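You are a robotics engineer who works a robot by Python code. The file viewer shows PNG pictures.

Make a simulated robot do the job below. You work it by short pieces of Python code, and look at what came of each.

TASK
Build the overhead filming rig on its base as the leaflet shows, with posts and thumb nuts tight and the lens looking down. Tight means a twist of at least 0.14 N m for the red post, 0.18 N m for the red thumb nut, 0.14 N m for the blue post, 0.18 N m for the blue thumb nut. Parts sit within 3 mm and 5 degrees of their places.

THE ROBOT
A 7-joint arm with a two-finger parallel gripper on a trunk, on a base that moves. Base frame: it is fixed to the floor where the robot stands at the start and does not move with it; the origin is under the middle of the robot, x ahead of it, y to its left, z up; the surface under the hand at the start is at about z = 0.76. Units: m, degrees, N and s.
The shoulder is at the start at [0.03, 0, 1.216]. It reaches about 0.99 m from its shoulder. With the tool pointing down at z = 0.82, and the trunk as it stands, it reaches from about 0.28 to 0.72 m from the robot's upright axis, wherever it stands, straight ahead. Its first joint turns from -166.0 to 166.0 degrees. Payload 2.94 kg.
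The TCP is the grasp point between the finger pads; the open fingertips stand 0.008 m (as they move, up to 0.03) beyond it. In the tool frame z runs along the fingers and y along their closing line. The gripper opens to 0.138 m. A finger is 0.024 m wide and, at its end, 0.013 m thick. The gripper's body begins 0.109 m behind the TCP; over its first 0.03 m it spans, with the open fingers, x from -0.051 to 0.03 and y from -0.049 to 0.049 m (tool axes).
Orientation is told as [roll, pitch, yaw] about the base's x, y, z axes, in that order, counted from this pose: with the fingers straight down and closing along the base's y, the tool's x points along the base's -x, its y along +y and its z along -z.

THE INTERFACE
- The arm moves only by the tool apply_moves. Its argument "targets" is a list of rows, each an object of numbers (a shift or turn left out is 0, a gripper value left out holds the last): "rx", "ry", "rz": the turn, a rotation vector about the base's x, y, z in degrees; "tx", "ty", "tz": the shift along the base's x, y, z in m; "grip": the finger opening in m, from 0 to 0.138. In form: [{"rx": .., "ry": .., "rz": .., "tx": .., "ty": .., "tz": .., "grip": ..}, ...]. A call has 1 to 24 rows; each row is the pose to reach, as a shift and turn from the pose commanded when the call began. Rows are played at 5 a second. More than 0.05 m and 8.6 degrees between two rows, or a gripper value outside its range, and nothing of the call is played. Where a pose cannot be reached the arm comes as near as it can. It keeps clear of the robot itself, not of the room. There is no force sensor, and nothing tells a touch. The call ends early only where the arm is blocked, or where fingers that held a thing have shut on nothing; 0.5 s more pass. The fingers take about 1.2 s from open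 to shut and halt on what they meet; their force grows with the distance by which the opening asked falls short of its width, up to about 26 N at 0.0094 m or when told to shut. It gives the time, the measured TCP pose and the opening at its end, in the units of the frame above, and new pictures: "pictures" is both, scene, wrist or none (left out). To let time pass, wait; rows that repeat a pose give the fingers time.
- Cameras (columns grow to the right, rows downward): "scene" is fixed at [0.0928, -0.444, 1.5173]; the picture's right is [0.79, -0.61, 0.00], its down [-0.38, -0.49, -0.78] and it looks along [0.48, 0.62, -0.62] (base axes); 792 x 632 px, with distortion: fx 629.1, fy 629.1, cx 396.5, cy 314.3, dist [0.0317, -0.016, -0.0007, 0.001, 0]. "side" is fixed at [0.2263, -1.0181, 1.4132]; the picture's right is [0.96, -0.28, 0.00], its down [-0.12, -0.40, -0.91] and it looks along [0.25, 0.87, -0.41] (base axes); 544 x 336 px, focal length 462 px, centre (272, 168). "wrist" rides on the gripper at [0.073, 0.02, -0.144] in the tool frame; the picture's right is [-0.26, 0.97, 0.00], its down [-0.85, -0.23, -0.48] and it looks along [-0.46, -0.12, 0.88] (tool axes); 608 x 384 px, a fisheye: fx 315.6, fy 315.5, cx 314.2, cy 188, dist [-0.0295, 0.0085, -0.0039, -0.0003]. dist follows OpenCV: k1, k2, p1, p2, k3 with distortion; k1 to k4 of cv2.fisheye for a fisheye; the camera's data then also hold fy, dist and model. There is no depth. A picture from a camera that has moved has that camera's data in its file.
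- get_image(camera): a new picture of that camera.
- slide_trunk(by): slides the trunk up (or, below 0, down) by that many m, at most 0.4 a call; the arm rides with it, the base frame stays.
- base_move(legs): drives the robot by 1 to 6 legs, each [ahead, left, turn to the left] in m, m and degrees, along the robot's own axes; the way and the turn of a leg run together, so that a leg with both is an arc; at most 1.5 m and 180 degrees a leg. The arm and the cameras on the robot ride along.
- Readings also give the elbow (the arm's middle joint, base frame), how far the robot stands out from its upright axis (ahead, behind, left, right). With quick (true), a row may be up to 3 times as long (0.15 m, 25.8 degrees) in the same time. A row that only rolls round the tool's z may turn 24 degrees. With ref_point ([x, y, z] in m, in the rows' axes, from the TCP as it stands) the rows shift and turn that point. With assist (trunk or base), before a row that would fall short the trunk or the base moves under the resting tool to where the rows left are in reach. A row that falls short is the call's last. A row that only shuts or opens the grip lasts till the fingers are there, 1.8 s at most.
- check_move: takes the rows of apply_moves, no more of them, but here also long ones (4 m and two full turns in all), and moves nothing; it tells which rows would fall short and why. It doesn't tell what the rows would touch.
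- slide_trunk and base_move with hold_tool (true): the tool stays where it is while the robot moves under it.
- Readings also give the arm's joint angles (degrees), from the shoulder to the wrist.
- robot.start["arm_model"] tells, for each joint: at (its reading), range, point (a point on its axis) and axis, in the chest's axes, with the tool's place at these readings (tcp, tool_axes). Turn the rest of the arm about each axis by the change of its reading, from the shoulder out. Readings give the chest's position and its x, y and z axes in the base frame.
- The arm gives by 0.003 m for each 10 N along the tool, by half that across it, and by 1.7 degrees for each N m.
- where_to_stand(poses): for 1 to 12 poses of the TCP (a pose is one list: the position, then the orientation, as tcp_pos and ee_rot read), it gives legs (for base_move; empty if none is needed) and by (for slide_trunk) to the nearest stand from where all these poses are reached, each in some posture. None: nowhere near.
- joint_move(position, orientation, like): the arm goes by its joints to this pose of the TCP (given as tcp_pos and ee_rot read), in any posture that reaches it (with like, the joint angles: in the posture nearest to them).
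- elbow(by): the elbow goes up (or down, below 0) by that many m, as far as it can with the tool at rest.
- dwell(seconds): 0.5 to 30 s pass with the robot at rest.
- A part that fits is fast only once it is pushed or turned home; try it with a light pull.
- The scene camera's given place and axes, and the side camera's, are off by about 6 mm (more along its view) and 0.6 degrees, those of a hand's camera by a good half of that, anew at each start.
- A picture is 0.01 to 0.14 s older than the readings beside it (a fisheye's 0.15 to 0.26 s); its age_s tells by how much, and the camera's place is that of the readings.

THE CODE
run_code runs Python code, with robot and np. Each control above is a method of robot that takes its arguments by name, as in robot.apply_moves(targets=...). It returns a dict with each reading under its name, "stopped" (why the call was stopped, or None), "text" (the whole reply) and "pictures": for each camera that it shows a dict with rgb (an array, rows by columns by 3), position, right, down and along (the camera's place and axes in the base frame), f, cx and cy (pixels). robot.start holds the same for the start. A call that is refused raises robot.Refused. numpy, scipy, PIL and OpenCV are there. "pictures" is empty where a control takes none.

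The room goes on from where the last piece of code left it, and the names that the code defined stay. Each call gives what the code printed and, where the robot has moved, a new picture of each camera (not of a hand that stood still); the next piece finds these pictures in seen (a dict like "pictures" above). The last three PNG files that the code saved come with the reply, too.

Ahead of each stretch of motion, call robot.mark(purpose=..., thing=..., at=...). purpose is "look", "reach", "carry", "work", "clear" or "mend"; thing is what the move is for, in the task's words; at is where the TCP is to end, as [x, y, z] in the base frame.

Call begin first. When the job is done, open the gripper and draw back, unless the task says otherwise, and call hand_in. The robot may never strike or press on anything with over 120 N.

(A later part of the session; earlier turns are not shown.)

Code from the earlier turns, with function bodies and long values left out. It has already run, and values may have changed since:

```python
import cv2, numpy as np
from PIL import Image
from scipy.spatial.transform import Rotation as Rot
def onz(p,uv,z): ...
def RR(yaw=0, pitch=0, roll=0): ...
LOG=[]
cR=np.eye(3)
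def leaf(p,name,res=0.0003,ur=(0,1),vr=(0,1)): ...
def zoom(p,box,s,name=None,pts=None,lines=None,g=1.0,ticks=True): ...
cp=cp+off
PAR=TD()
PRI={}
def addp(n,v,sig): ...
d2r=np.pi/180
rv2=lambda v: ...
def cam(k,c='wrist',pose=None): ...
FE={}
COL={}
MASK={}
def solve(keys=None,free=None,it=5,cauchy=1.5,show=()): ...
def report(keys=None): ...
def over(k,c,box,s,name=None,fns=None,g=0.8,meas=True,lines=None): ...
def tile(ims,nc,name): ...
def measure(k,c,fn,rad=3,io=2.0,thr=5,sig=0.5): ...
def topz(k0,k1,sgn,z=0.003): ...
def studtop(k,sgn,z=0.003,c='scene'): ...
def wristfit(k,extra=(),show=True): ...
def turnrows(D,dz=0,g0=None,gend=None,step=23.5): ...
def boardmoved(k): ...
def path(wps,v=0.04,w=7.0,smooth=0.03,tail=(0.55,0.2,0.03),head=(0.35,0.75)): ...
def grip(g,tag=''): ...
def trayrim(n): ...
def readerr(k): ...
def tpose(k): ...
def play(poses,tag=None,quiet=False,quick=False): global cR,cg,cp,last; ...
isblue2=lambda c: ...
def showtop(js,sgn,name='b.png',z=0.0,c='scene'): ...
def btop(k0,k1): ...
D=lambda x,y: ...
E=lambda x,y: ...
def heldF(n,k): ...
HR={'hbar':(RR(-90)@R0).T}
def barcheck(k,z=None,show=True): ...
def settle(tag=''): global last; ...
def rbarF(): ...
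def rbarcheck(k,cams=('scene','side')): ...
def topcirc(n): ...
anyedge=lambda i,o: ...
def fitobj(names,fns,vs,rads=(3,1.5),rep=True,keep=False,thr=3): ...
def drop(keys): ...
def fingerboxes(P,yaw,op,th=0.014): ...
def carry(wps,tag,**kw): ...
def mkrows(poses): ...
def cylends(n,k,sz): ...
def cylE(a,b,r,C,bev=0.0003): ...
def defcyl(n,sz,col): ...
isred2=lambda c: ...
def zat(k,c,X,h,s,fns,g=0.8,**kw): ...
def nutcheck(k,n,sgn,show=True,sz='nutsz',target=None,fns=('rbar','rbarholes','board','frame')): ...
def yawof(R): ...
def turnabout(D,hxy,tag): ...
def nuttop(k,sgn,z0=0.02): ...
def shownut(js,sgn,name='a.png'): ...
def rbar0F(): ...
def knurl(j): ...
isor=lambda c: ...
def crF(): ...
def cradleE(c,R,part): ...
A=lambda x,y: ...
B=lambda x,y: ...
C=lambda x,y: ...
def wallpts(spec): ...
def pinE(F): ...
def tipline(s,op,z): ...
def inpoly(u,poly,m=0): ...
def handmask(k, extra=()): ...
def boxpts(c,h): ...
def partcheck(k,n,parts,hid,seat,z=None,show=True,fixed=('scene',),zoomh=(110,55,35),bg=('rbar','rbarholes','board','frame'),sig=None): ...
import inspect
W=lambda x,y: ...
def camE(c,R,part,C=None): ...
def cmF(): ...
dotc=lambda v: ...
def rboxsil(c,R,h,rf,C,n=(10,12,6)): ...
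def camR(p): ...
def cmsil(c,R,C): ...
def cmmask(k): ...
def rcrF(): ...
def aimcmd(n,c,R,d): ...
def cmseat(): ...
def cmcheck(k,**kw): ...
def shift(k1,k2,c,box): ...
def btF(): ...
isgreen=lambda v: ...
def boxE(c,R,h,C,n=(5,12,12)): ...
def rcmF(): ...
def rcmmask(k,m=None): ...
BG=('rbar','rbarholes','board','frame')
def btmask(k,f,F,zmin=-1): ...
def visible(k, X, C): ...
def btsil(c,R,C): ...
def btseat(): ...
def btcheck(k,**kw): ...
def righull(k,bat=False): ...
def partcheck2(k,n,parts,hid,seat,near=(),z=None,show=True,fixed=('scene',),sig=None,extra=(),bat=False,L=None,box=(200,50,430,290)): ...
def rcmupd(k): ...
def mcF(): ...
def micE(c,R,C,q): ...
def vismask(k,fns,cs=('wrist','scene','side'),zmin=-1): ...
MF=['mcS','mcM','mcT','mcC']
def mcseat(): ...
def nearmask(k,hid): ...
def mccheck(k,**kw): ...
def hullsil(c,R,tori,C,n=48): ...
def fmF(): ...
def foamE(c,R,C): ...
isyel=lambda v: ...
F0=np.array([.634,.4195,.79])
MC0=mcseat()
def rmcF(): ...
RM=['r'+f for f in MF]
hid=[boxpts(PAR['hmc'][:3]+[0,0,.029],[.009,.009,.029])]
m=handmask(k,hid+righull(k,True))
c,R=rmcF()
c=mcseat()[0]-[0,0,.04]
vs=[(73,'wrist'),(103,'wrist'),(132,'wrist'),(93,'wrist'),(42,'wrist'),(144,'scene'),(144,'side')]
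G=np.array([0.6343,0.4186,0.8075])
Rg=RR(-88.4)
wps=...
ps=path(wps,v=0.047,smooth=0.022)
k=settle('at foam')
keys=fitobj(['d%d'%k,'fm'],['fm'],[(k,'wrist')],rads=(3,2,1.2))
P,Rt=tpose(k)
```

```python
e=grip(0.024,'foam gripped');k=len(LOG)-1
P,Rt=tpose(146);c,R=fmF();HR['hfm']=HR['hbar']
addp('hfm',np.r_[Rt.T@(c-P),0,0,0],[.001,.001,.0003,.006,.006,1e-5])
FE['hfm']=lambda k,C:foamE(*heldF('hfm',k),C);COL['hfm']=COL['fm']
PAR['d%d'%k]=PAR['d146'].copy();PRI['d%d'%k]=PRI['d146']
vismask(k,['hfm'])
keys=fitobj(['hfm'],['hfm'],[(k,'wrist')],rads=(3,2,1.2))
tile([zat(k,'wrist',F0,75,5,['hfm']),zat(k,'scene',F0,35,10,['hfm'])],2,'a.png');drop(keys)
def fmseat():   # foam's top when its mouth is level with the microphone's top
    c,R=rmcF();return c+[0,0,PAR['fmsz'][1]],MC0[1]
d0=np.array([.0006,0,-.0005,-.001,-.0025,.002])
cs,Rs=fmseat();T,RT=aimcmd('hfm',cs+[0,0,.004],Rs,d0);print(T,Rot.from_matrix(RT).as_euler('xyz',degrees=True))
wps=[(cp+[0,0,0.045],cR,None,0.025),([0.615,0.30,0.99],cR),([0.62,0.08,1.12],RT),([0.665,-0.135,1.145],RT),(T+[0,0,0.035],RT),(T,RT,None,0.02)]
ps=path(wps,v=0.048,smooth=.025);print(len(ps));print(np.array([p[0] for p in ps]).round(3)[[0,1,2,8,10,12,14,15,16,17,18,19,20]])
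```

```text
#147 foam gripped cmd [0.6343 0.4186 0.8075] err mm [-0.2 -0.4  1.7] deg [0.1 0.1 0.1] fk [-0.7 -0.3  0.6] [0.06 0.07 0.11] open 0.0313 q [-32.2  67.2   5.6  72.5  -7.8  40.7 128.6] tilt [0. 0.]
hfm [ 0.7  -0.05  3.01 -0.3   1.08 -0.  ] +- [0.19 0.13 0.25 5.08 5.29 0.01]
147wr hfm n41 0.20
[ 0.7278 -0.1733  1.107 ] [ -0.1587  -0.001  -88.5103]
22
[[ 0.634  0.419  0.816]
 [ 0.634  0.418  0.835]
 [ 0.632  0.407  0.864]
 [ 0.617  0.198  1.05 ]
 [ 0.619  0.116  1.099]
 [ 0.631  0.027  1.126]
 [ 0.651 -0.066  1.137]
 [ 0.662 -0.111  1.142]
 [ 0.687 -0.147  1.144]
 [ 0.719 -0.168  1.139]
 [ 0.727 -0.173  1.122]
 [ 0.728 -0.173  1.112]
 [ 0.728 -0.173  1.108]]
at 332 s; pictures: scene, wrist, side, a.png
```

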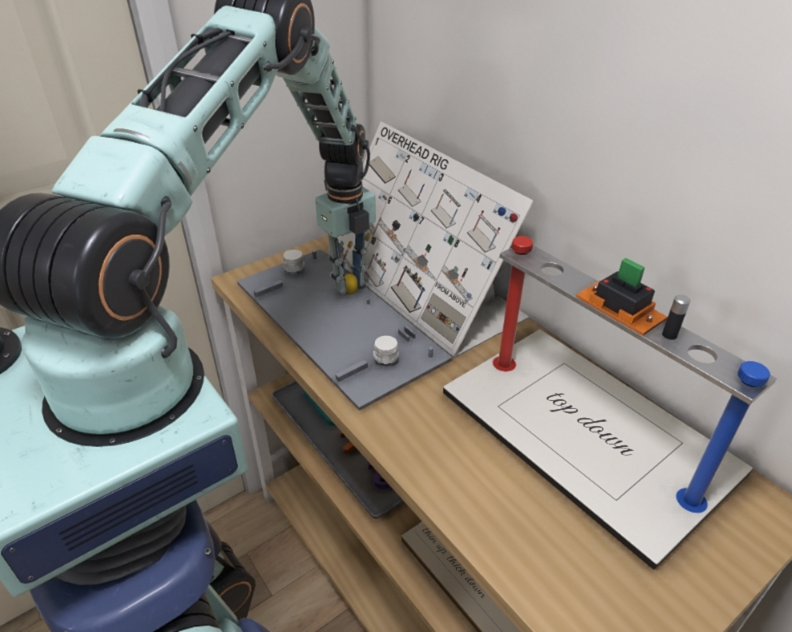

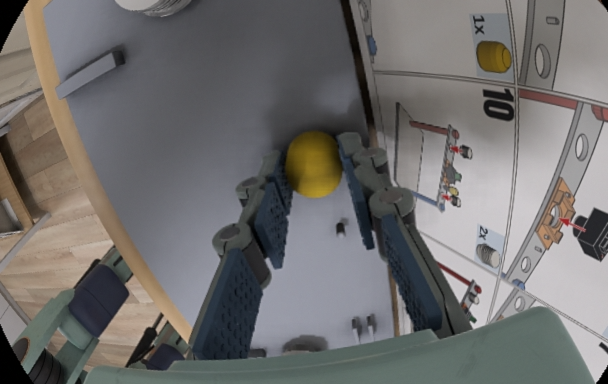

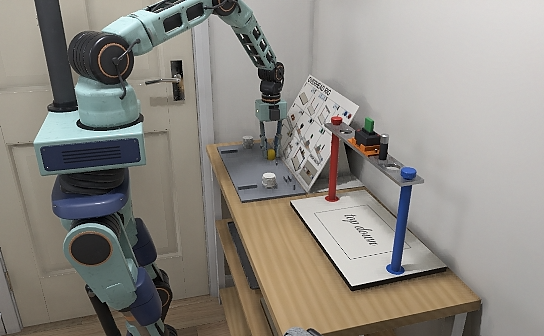

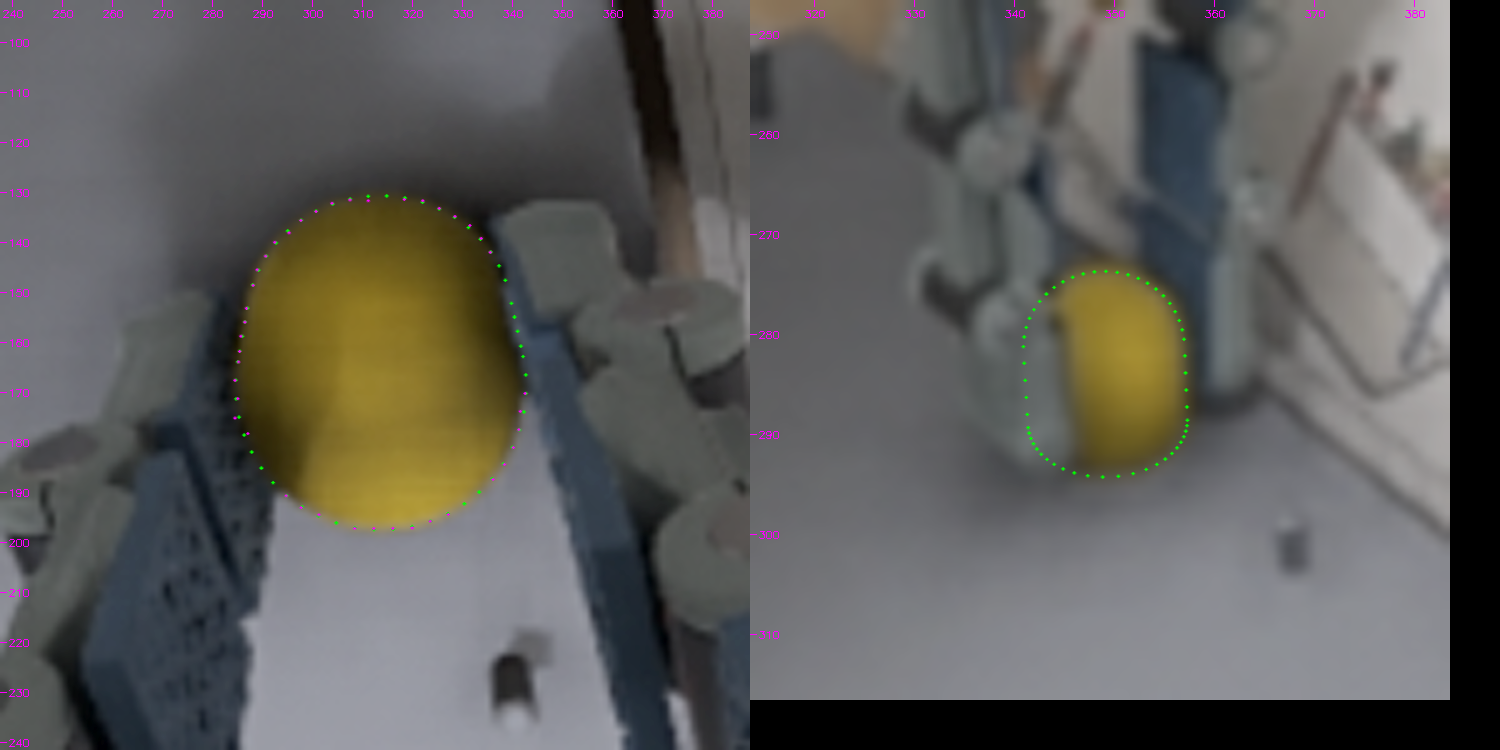

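```python
robot.mark(purpose='carry',thing='foam windscreen',at=(T-[0,0,.03]).tolist())
play(ps,'foam over mic');k=settle('foam hover')
def fmcheck(k,**kw):
    vismask(k,['hfm']);h=PAR['hfm'];P,Rt=tpose(k);hid=[boxpts(h[:3]+[0,0,.018],[.016,.016,.018]),(np.array(boxpts(rmcF()[0]-[0,0,.029],[.009,.009,.029]))-P)@Rt];nearmask(k,hid)
    return partcheck2(k,'hfm',['hfm'],hid,fmseat(),near=('rcmD','rcmR','rcrP'),bat=True,L=.036,**kw)
o,rv=fmcheck(k,z=.0007,sig=[.0003,.0002,.0003,.005,.005,1e-5],box=(190,0,430,290),fixed=())
```

```text
#148 foam over mic cmd [ 0.7278 -0.1733  1.107 ] err mm [ 2.1  0.1 -1.1] deg [ 0.1  -0.06  0.21] fk [ 0.3  0.4 -1.5] [ 0.03 -0.06  0.13] open 0.0313 q [23.2 46.3  0.9 59.5 -0.7 74.3 66. ] tilt [0.0001 0.    ]
#149 foam hover cmd [ 0.7278 -0.1733  1.107 ] err mm [ 2.   0.2 -0.8] deg [ 0.1  -0.06  0.21] fk [ 0.3  0.4 -1.4] [ 0.03 -0.07  0.13] open 0.0313 q [23.2 46.3  0.9 59.5 -0.7 74.3 66. ] tilt [0. 0.]
hfm [ 0.72 -0.07  3.12 -1.99  1.    0.  ] +- [0.15 0.1  0.23 4.09 4.24 0.01]
d149 [ 0.79  0.62 -1.87  1.46 -2.86  4.14] +- [0.09 0.1  0.23 0.96 0.35 0.86]
149wr hfm n48 0.22; 149wr rbar n19 0.15; 149wr board n48 0.10; 149wr frame n50 0.11; 149wr rcmD n26 0.16; 149wr rcmR n27 0.14; 149wr rcrP n23 0.29
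part - seat mm [0.18 0.65 2.52] deg [ 0.14 -0.12  0.12]
  lower end - seat mm [0.25 0.74 2.52]
at 337 s; pictures: scene, wrist, side, b.png, a.png
```

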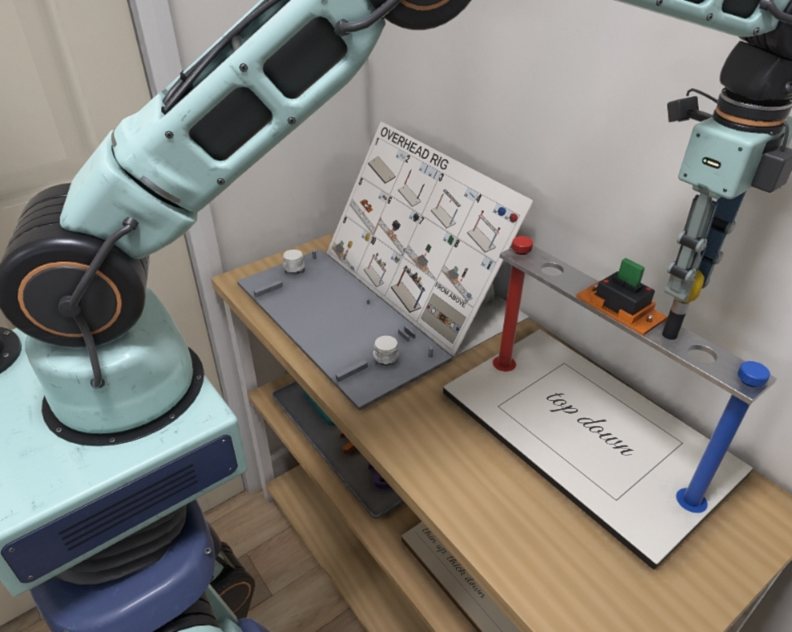

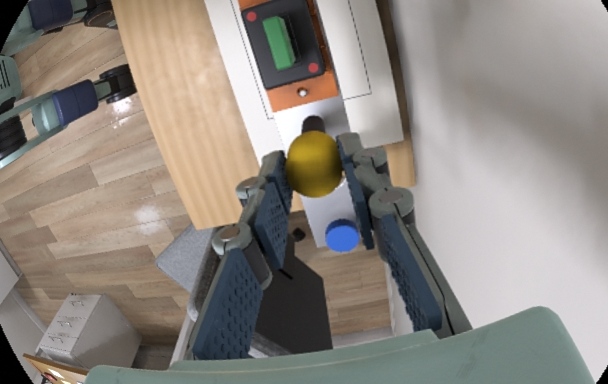

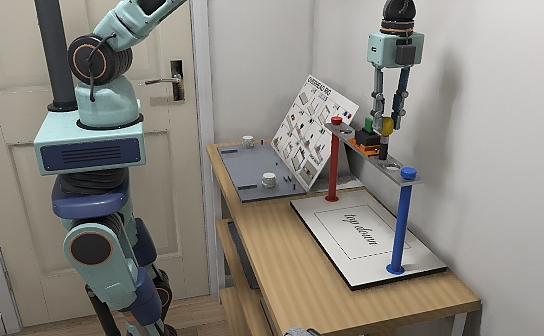

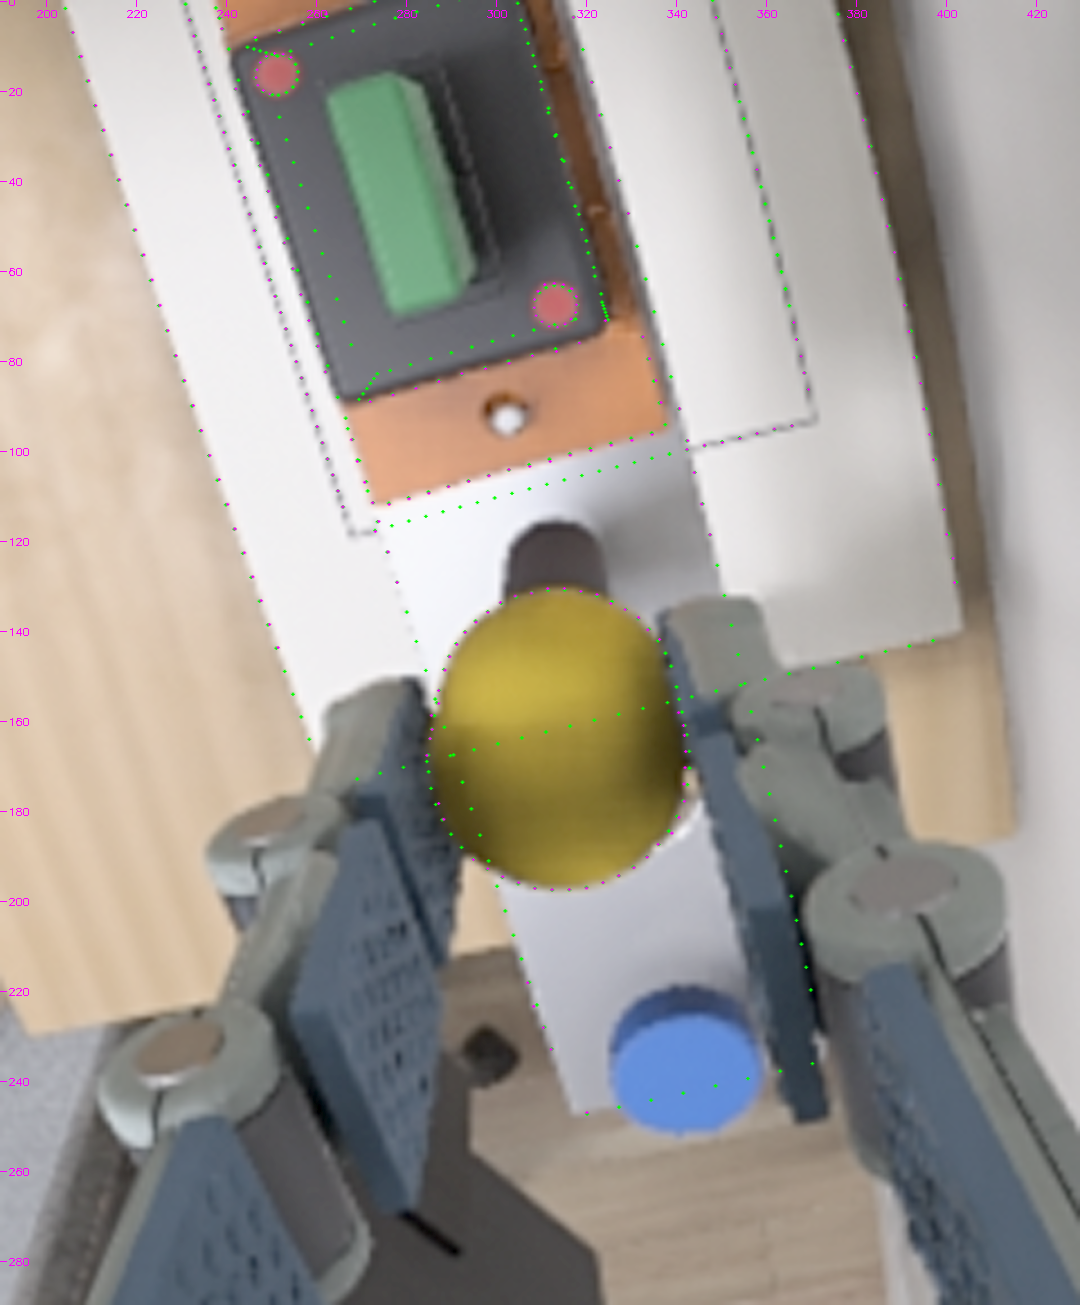

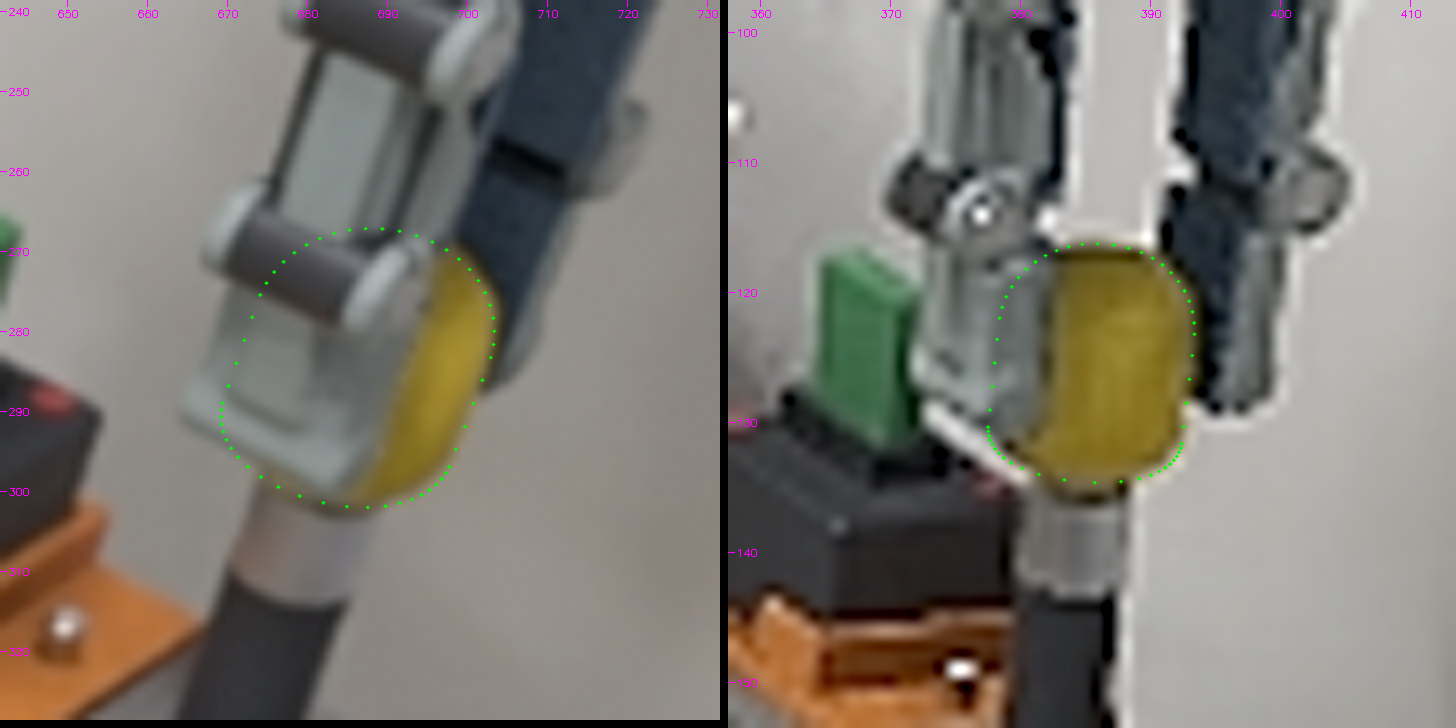

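```python
P1=cp+[-0.0002,-0.0006,0]
ps=path([(P1+[0,0,-0.002],cR,None,0.003),(P1+[0,0,-0.007],cR,None,0.004),(P1+[0,0,-0.0255],cR)],v=0.007,smooth=0)
play(ps,'foam entering');k=settle('foam entering')
o,rv=fmcheck(k,z=.004,sig=[.0003,.0002,.001,.01,.01,1e-5],box=(190,0,430,290),fixed=())
```

```text
#150 foam entering cmd [ 0.7276 -0.1739  1.0815] err mm [ 0.3 -0.3  0.9] deg [ 0.11 -0.16  0.21] fk [ 0.1 -0.3  1.3] [ 0.02 -0.18  0.15] open 0.0313 q [23.3 47.2  0.8 61.7 -0.6 71.1 65.8] tilt [-0.0001  0.0001]
#151 foam entering cmd [ 0.7276 -0.1739  1.0815] err mm [ 0.5 -0.2  0.4] deg [ 0.1  -0.06  0.21] fk [-0.   0.9  0.6] [0.11 0.01 0.25] open 0.0313 q [23.2 47.3  0.8 61.6 -0.6 71.3 65.8] tilt [0.0001 0.    ]
hfm [ 0.64 -0.13  3.4  -4.41  0.32  0.  ] +- [0.22 0.13 0.35 5.83 6.4  0.01]
d151 [ 0.11 -0.18  0.32  1.72 -3.34  4.61] +- [0.08 0.08 0.22 1.02 0.39 0.82]
151wr hfm n44 0.19; 151wr rbar n23 0.19; 151wr board n48 0.09; 151wr frame n23 0.10; 151wr rcmD n26 0.21; 151wr rcmR n23 0.19; 151wr rcrP n22 0.32
part - seat mm [ -0.77  -0.83 -21.07] deg [ 0.12 -0.28  0.15]
  lower end - seat mm [ -0.59  -0.76 -21.07]
at 340 s; pictures: scene, wrist, side, b.png, a.png
```

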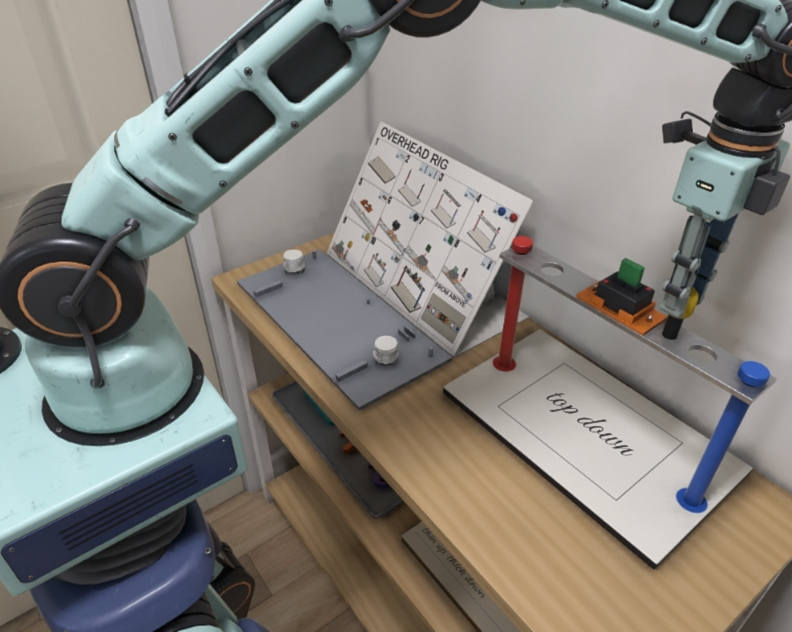

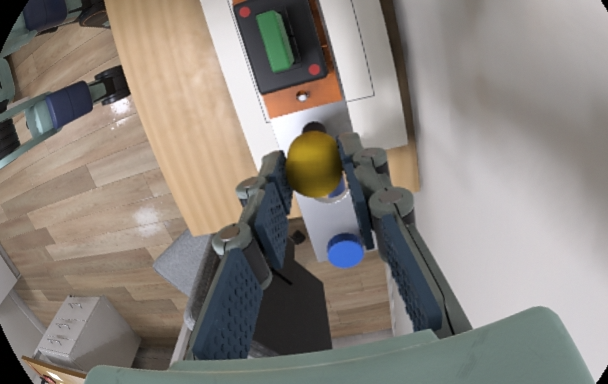

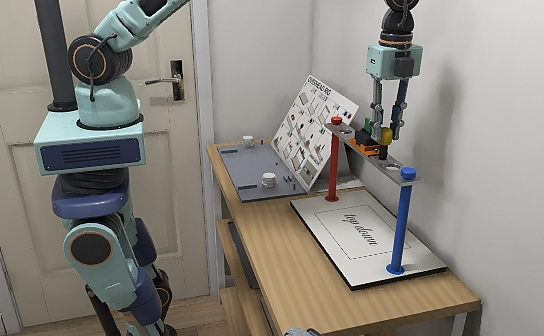

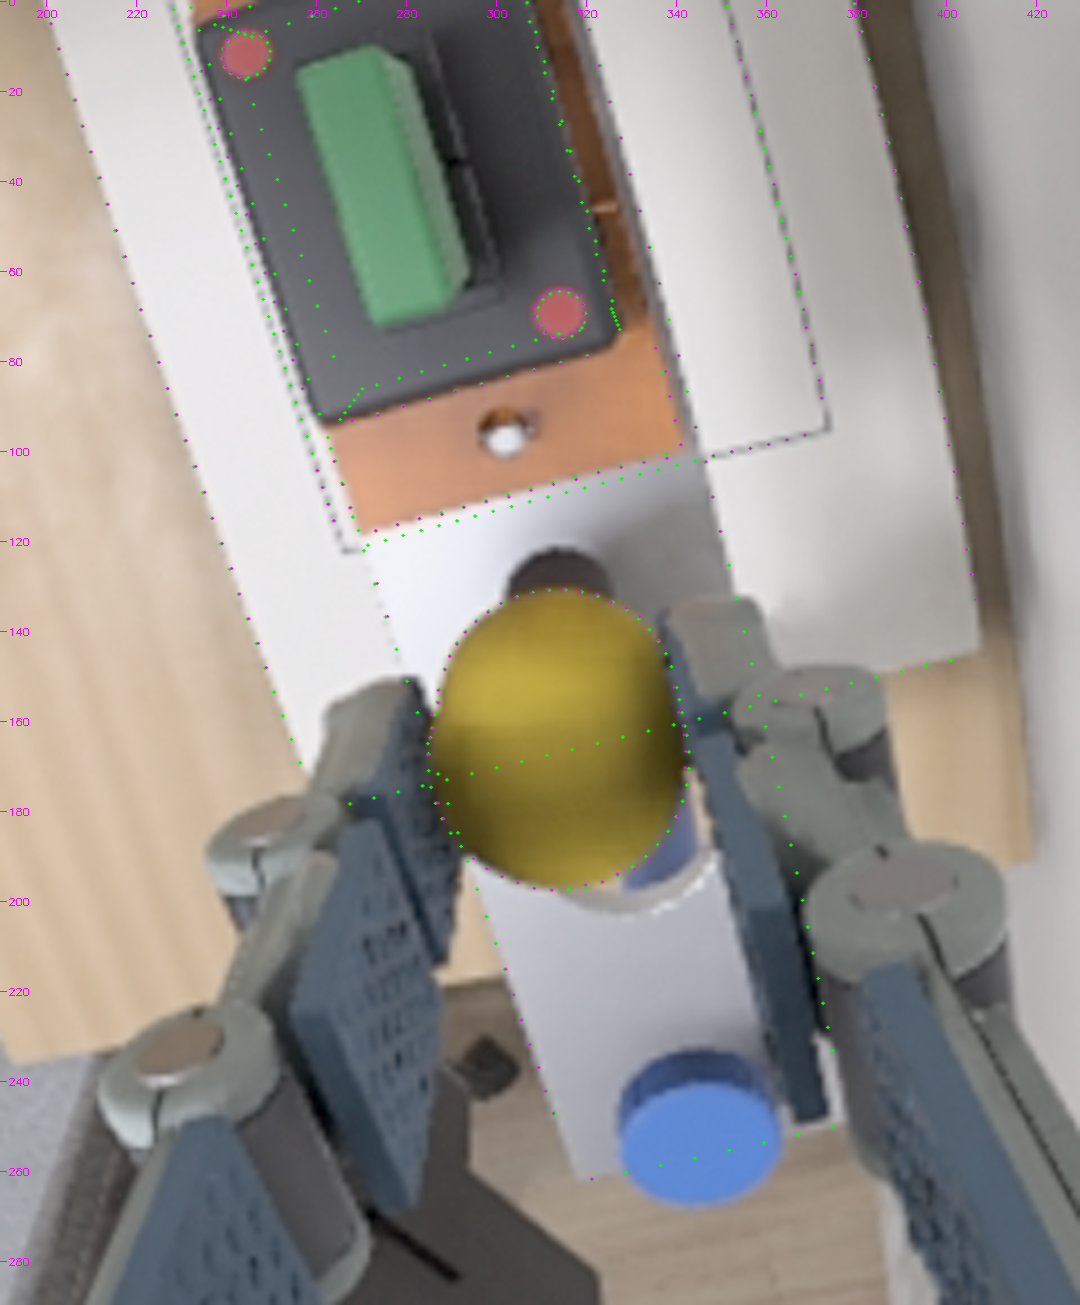

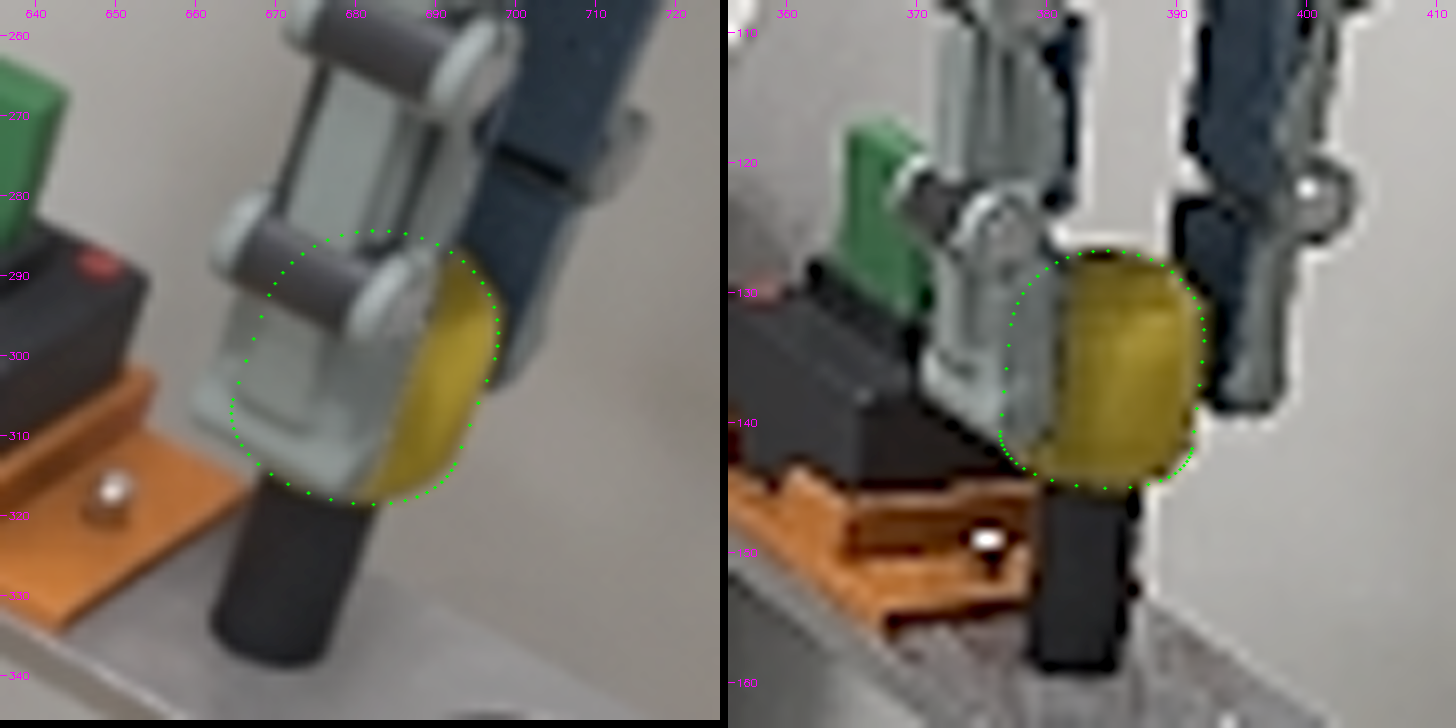

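```python
P1=cp+[0.0005,0.0006,0]
robot.mark(purpose='work',thing='foam windscreen',at=(P1-[0,0,.008]).tolist())
ps=path([(P1+[0,0,-0.002],cR),(P1+[0,0,-0.010],cR)],v=0.004,smooth=0)
play(ps,'foam down');k=settle('foam down')
o,rv=fmcheck(k,z=.005,sig=[.0003,.0002,.001,.01,.01,1e-5],box=(190,0,430,290),fixed=(),show=False)
```

```text
#152 foam down cmd [ 0.7281 -0.1733  1.0715] err mm [-0.6 -0.5  8. ] deg [-0.08 -0.56  0.21] fk [ 1.4 -1.4  8.5] [-0.19 -0.51  0.29] open 0.0313 q [23.2 47.4  0.7 61.9 -0.6 70.4 65.7] tilt [-0.0014  0.0006]
#153 foam down cmd [ 0.7281 -0.1733  1.0715] err mm [-0.7 -0.5  7.7] deg [-0.08 -0.56  0.21] fk [ 1.4 -1.4  8.4] [-0.19 -0.51  0.29] open 0.0313 q [23.2 47.4  0.7 61.9 -0.6 70.4 65.7] tilt [-0.0014  0.0006]
hfm [ 0.41 -0.21  2.06 -3.49  2.11  0.  ] +- [0.22 0.13 0.35 5.78 6.5  0.01]
d153 [-0.09 -0.46  7.48 -1.15 -8.72  6.45] +- [0.08 0.08 0.23 1.01 0.4  0.84]
153wr hfm n45 0.26; 153wr rbar n23 0.14; 153wr board n48 0.08; 153wr frame n15 0.06; 153wr rcmD n23 0.18; 153wr rcmR n23 0.18; 153wr rcrP n21 0.34
part - seat mm [ -0.52  -0.76 -22.58] deg [ 0.06 -0.54  0.26]
  lower end - seat mm [ -0.19  -0.73 -22.57]
at 342 s; pictures: scene, wrist, side
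```

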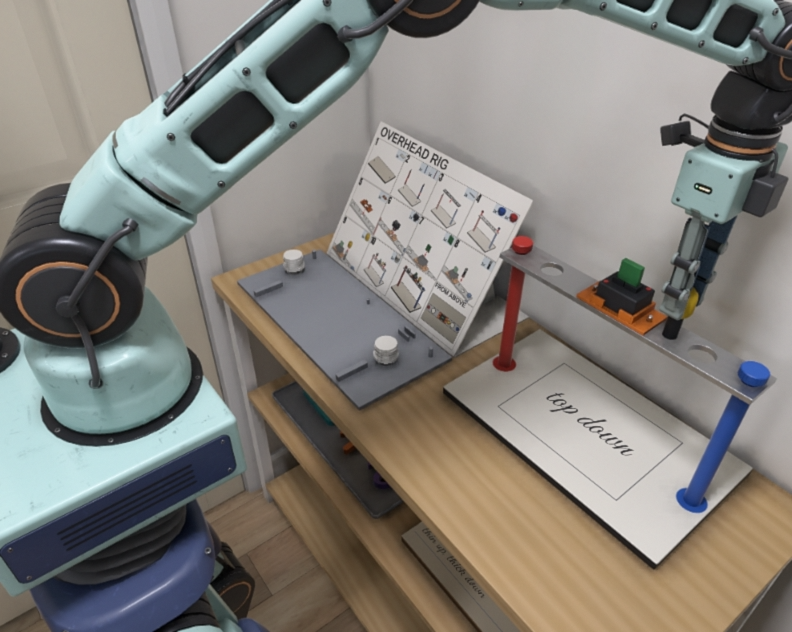

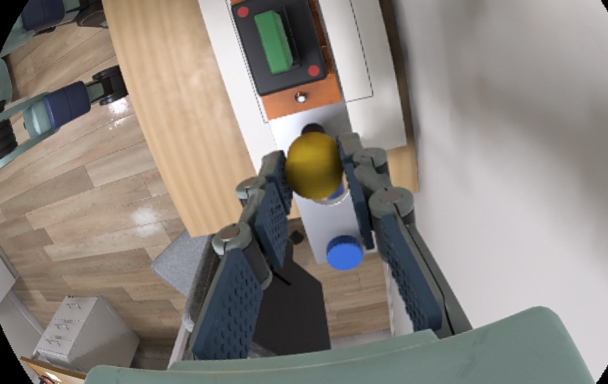

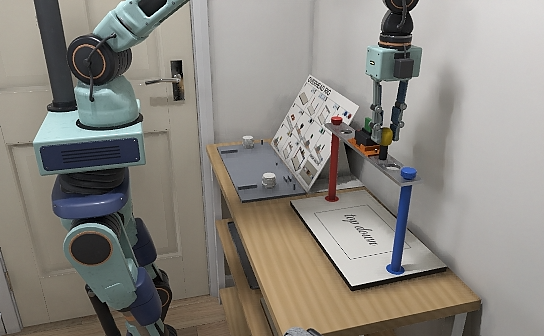

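```python
print(type(leaf));
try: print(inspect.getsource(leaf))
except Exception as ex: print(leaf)
print([n for n in PAR if 'lea' in n or 'lf' in n])
tile([zoom(cam(j),(340,0,608,384),2,ticks=False) for j in(55,93,117,42,73,132)],3,'a.png')
```

```text
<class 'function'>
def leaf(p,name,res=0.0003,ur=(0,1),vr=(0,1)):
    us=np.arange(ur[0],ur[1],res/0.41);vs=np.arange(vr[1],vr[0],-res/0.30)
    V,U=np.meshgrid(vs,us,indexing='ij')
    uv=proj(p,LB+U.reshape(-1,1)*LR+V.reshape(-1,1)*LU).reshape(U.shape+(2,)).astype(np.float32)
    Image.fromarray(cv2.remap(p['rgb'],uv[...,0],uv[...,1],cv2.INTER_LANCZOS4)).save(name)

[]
at 342 s; pictures: a.png
```

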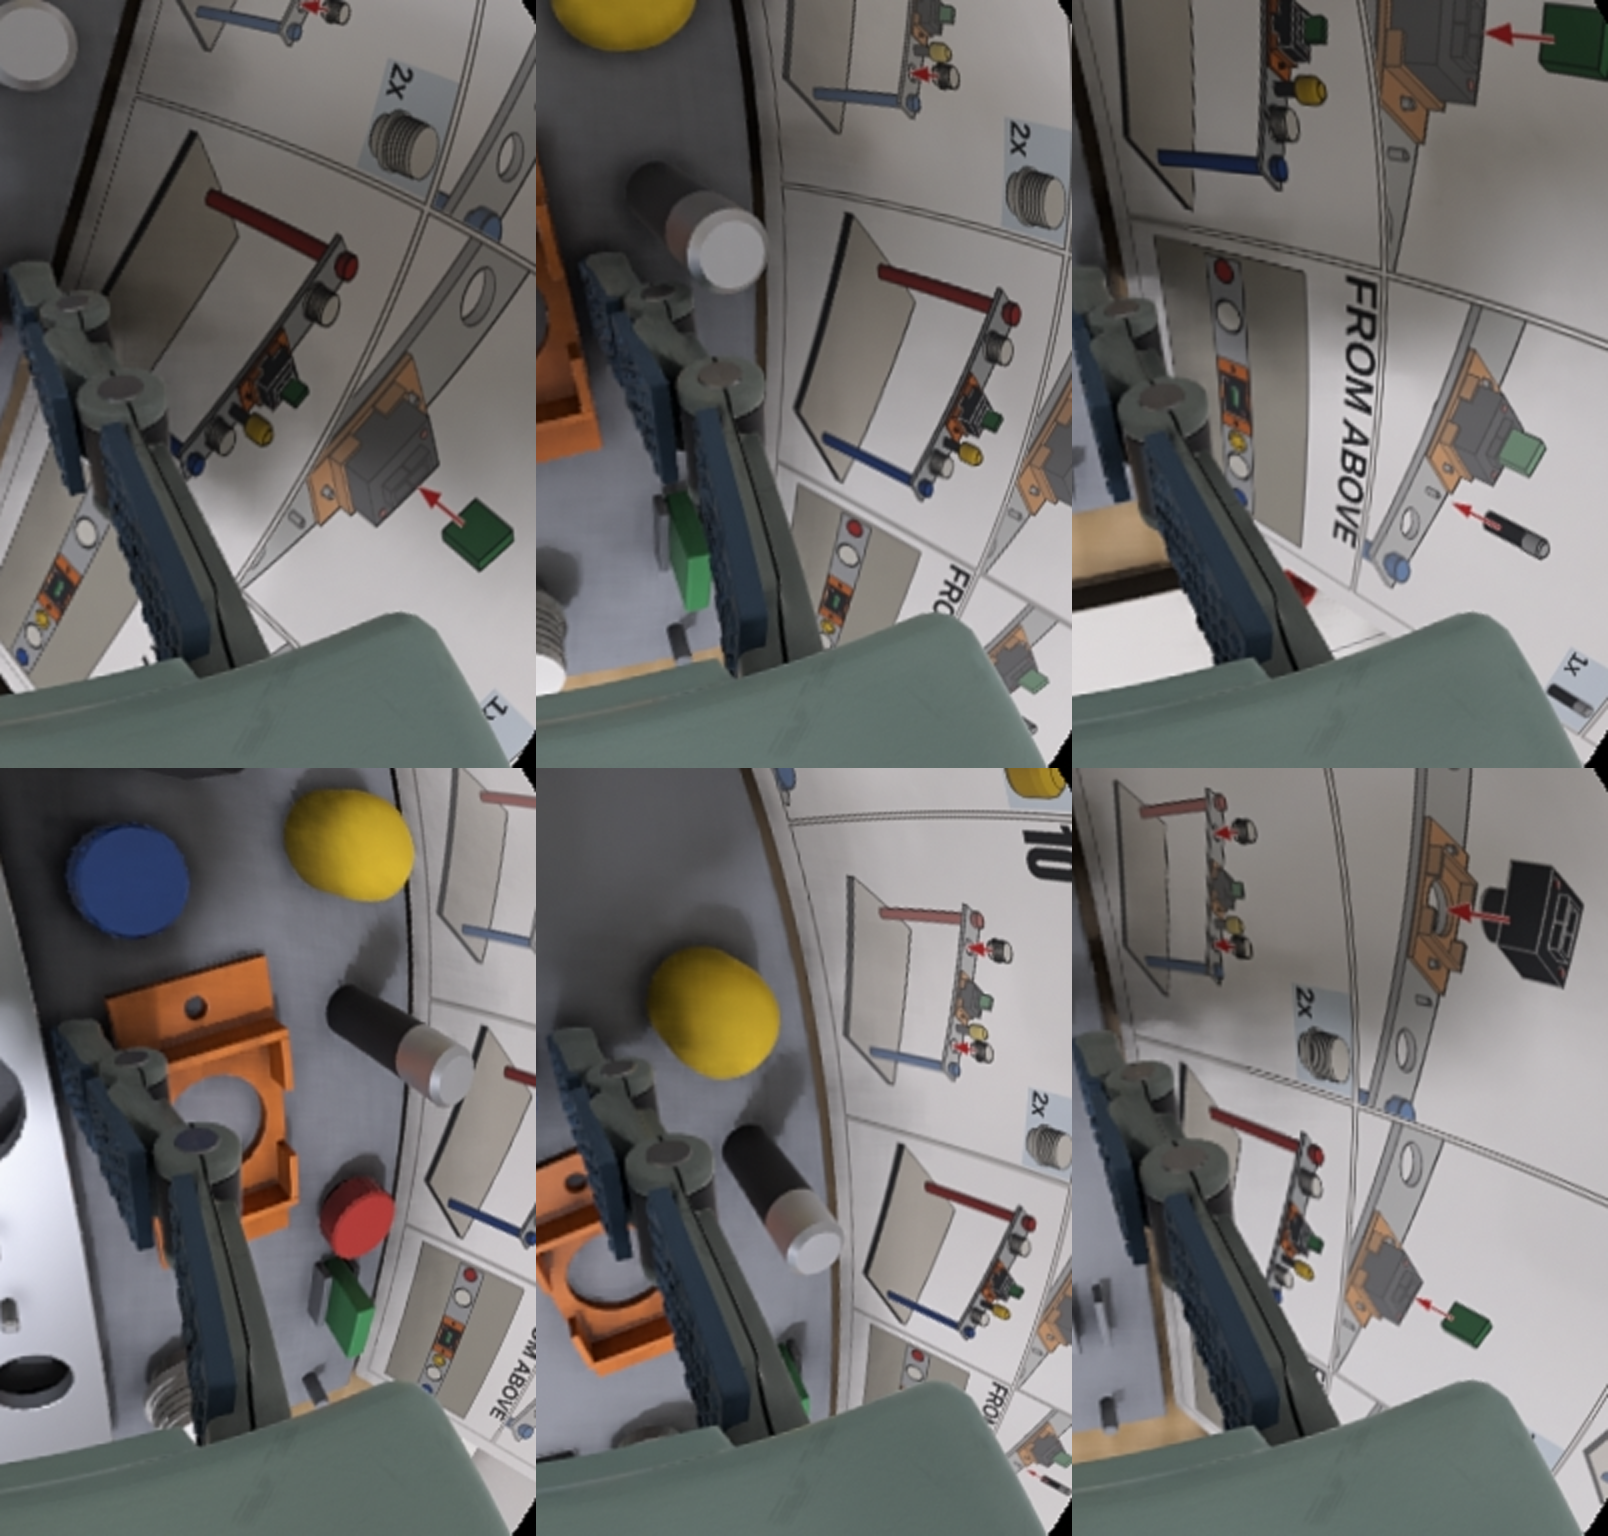

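```python
leaf(cam(93),'a.png',res=0.00008,ur=(0.49,0.76),vr=(0.0,0.33))
leaf(cam(55),'b.png',res=0.00005,ur=(0.54,0.74),vr=(0.14,0.32))
leaf(cam(117),'c.png',res=0.00005,ur=(0.54,0.74),vr=(0.14,0.32))
```

```text
at 342 s; pictures: a.png, b.png, c.png
```

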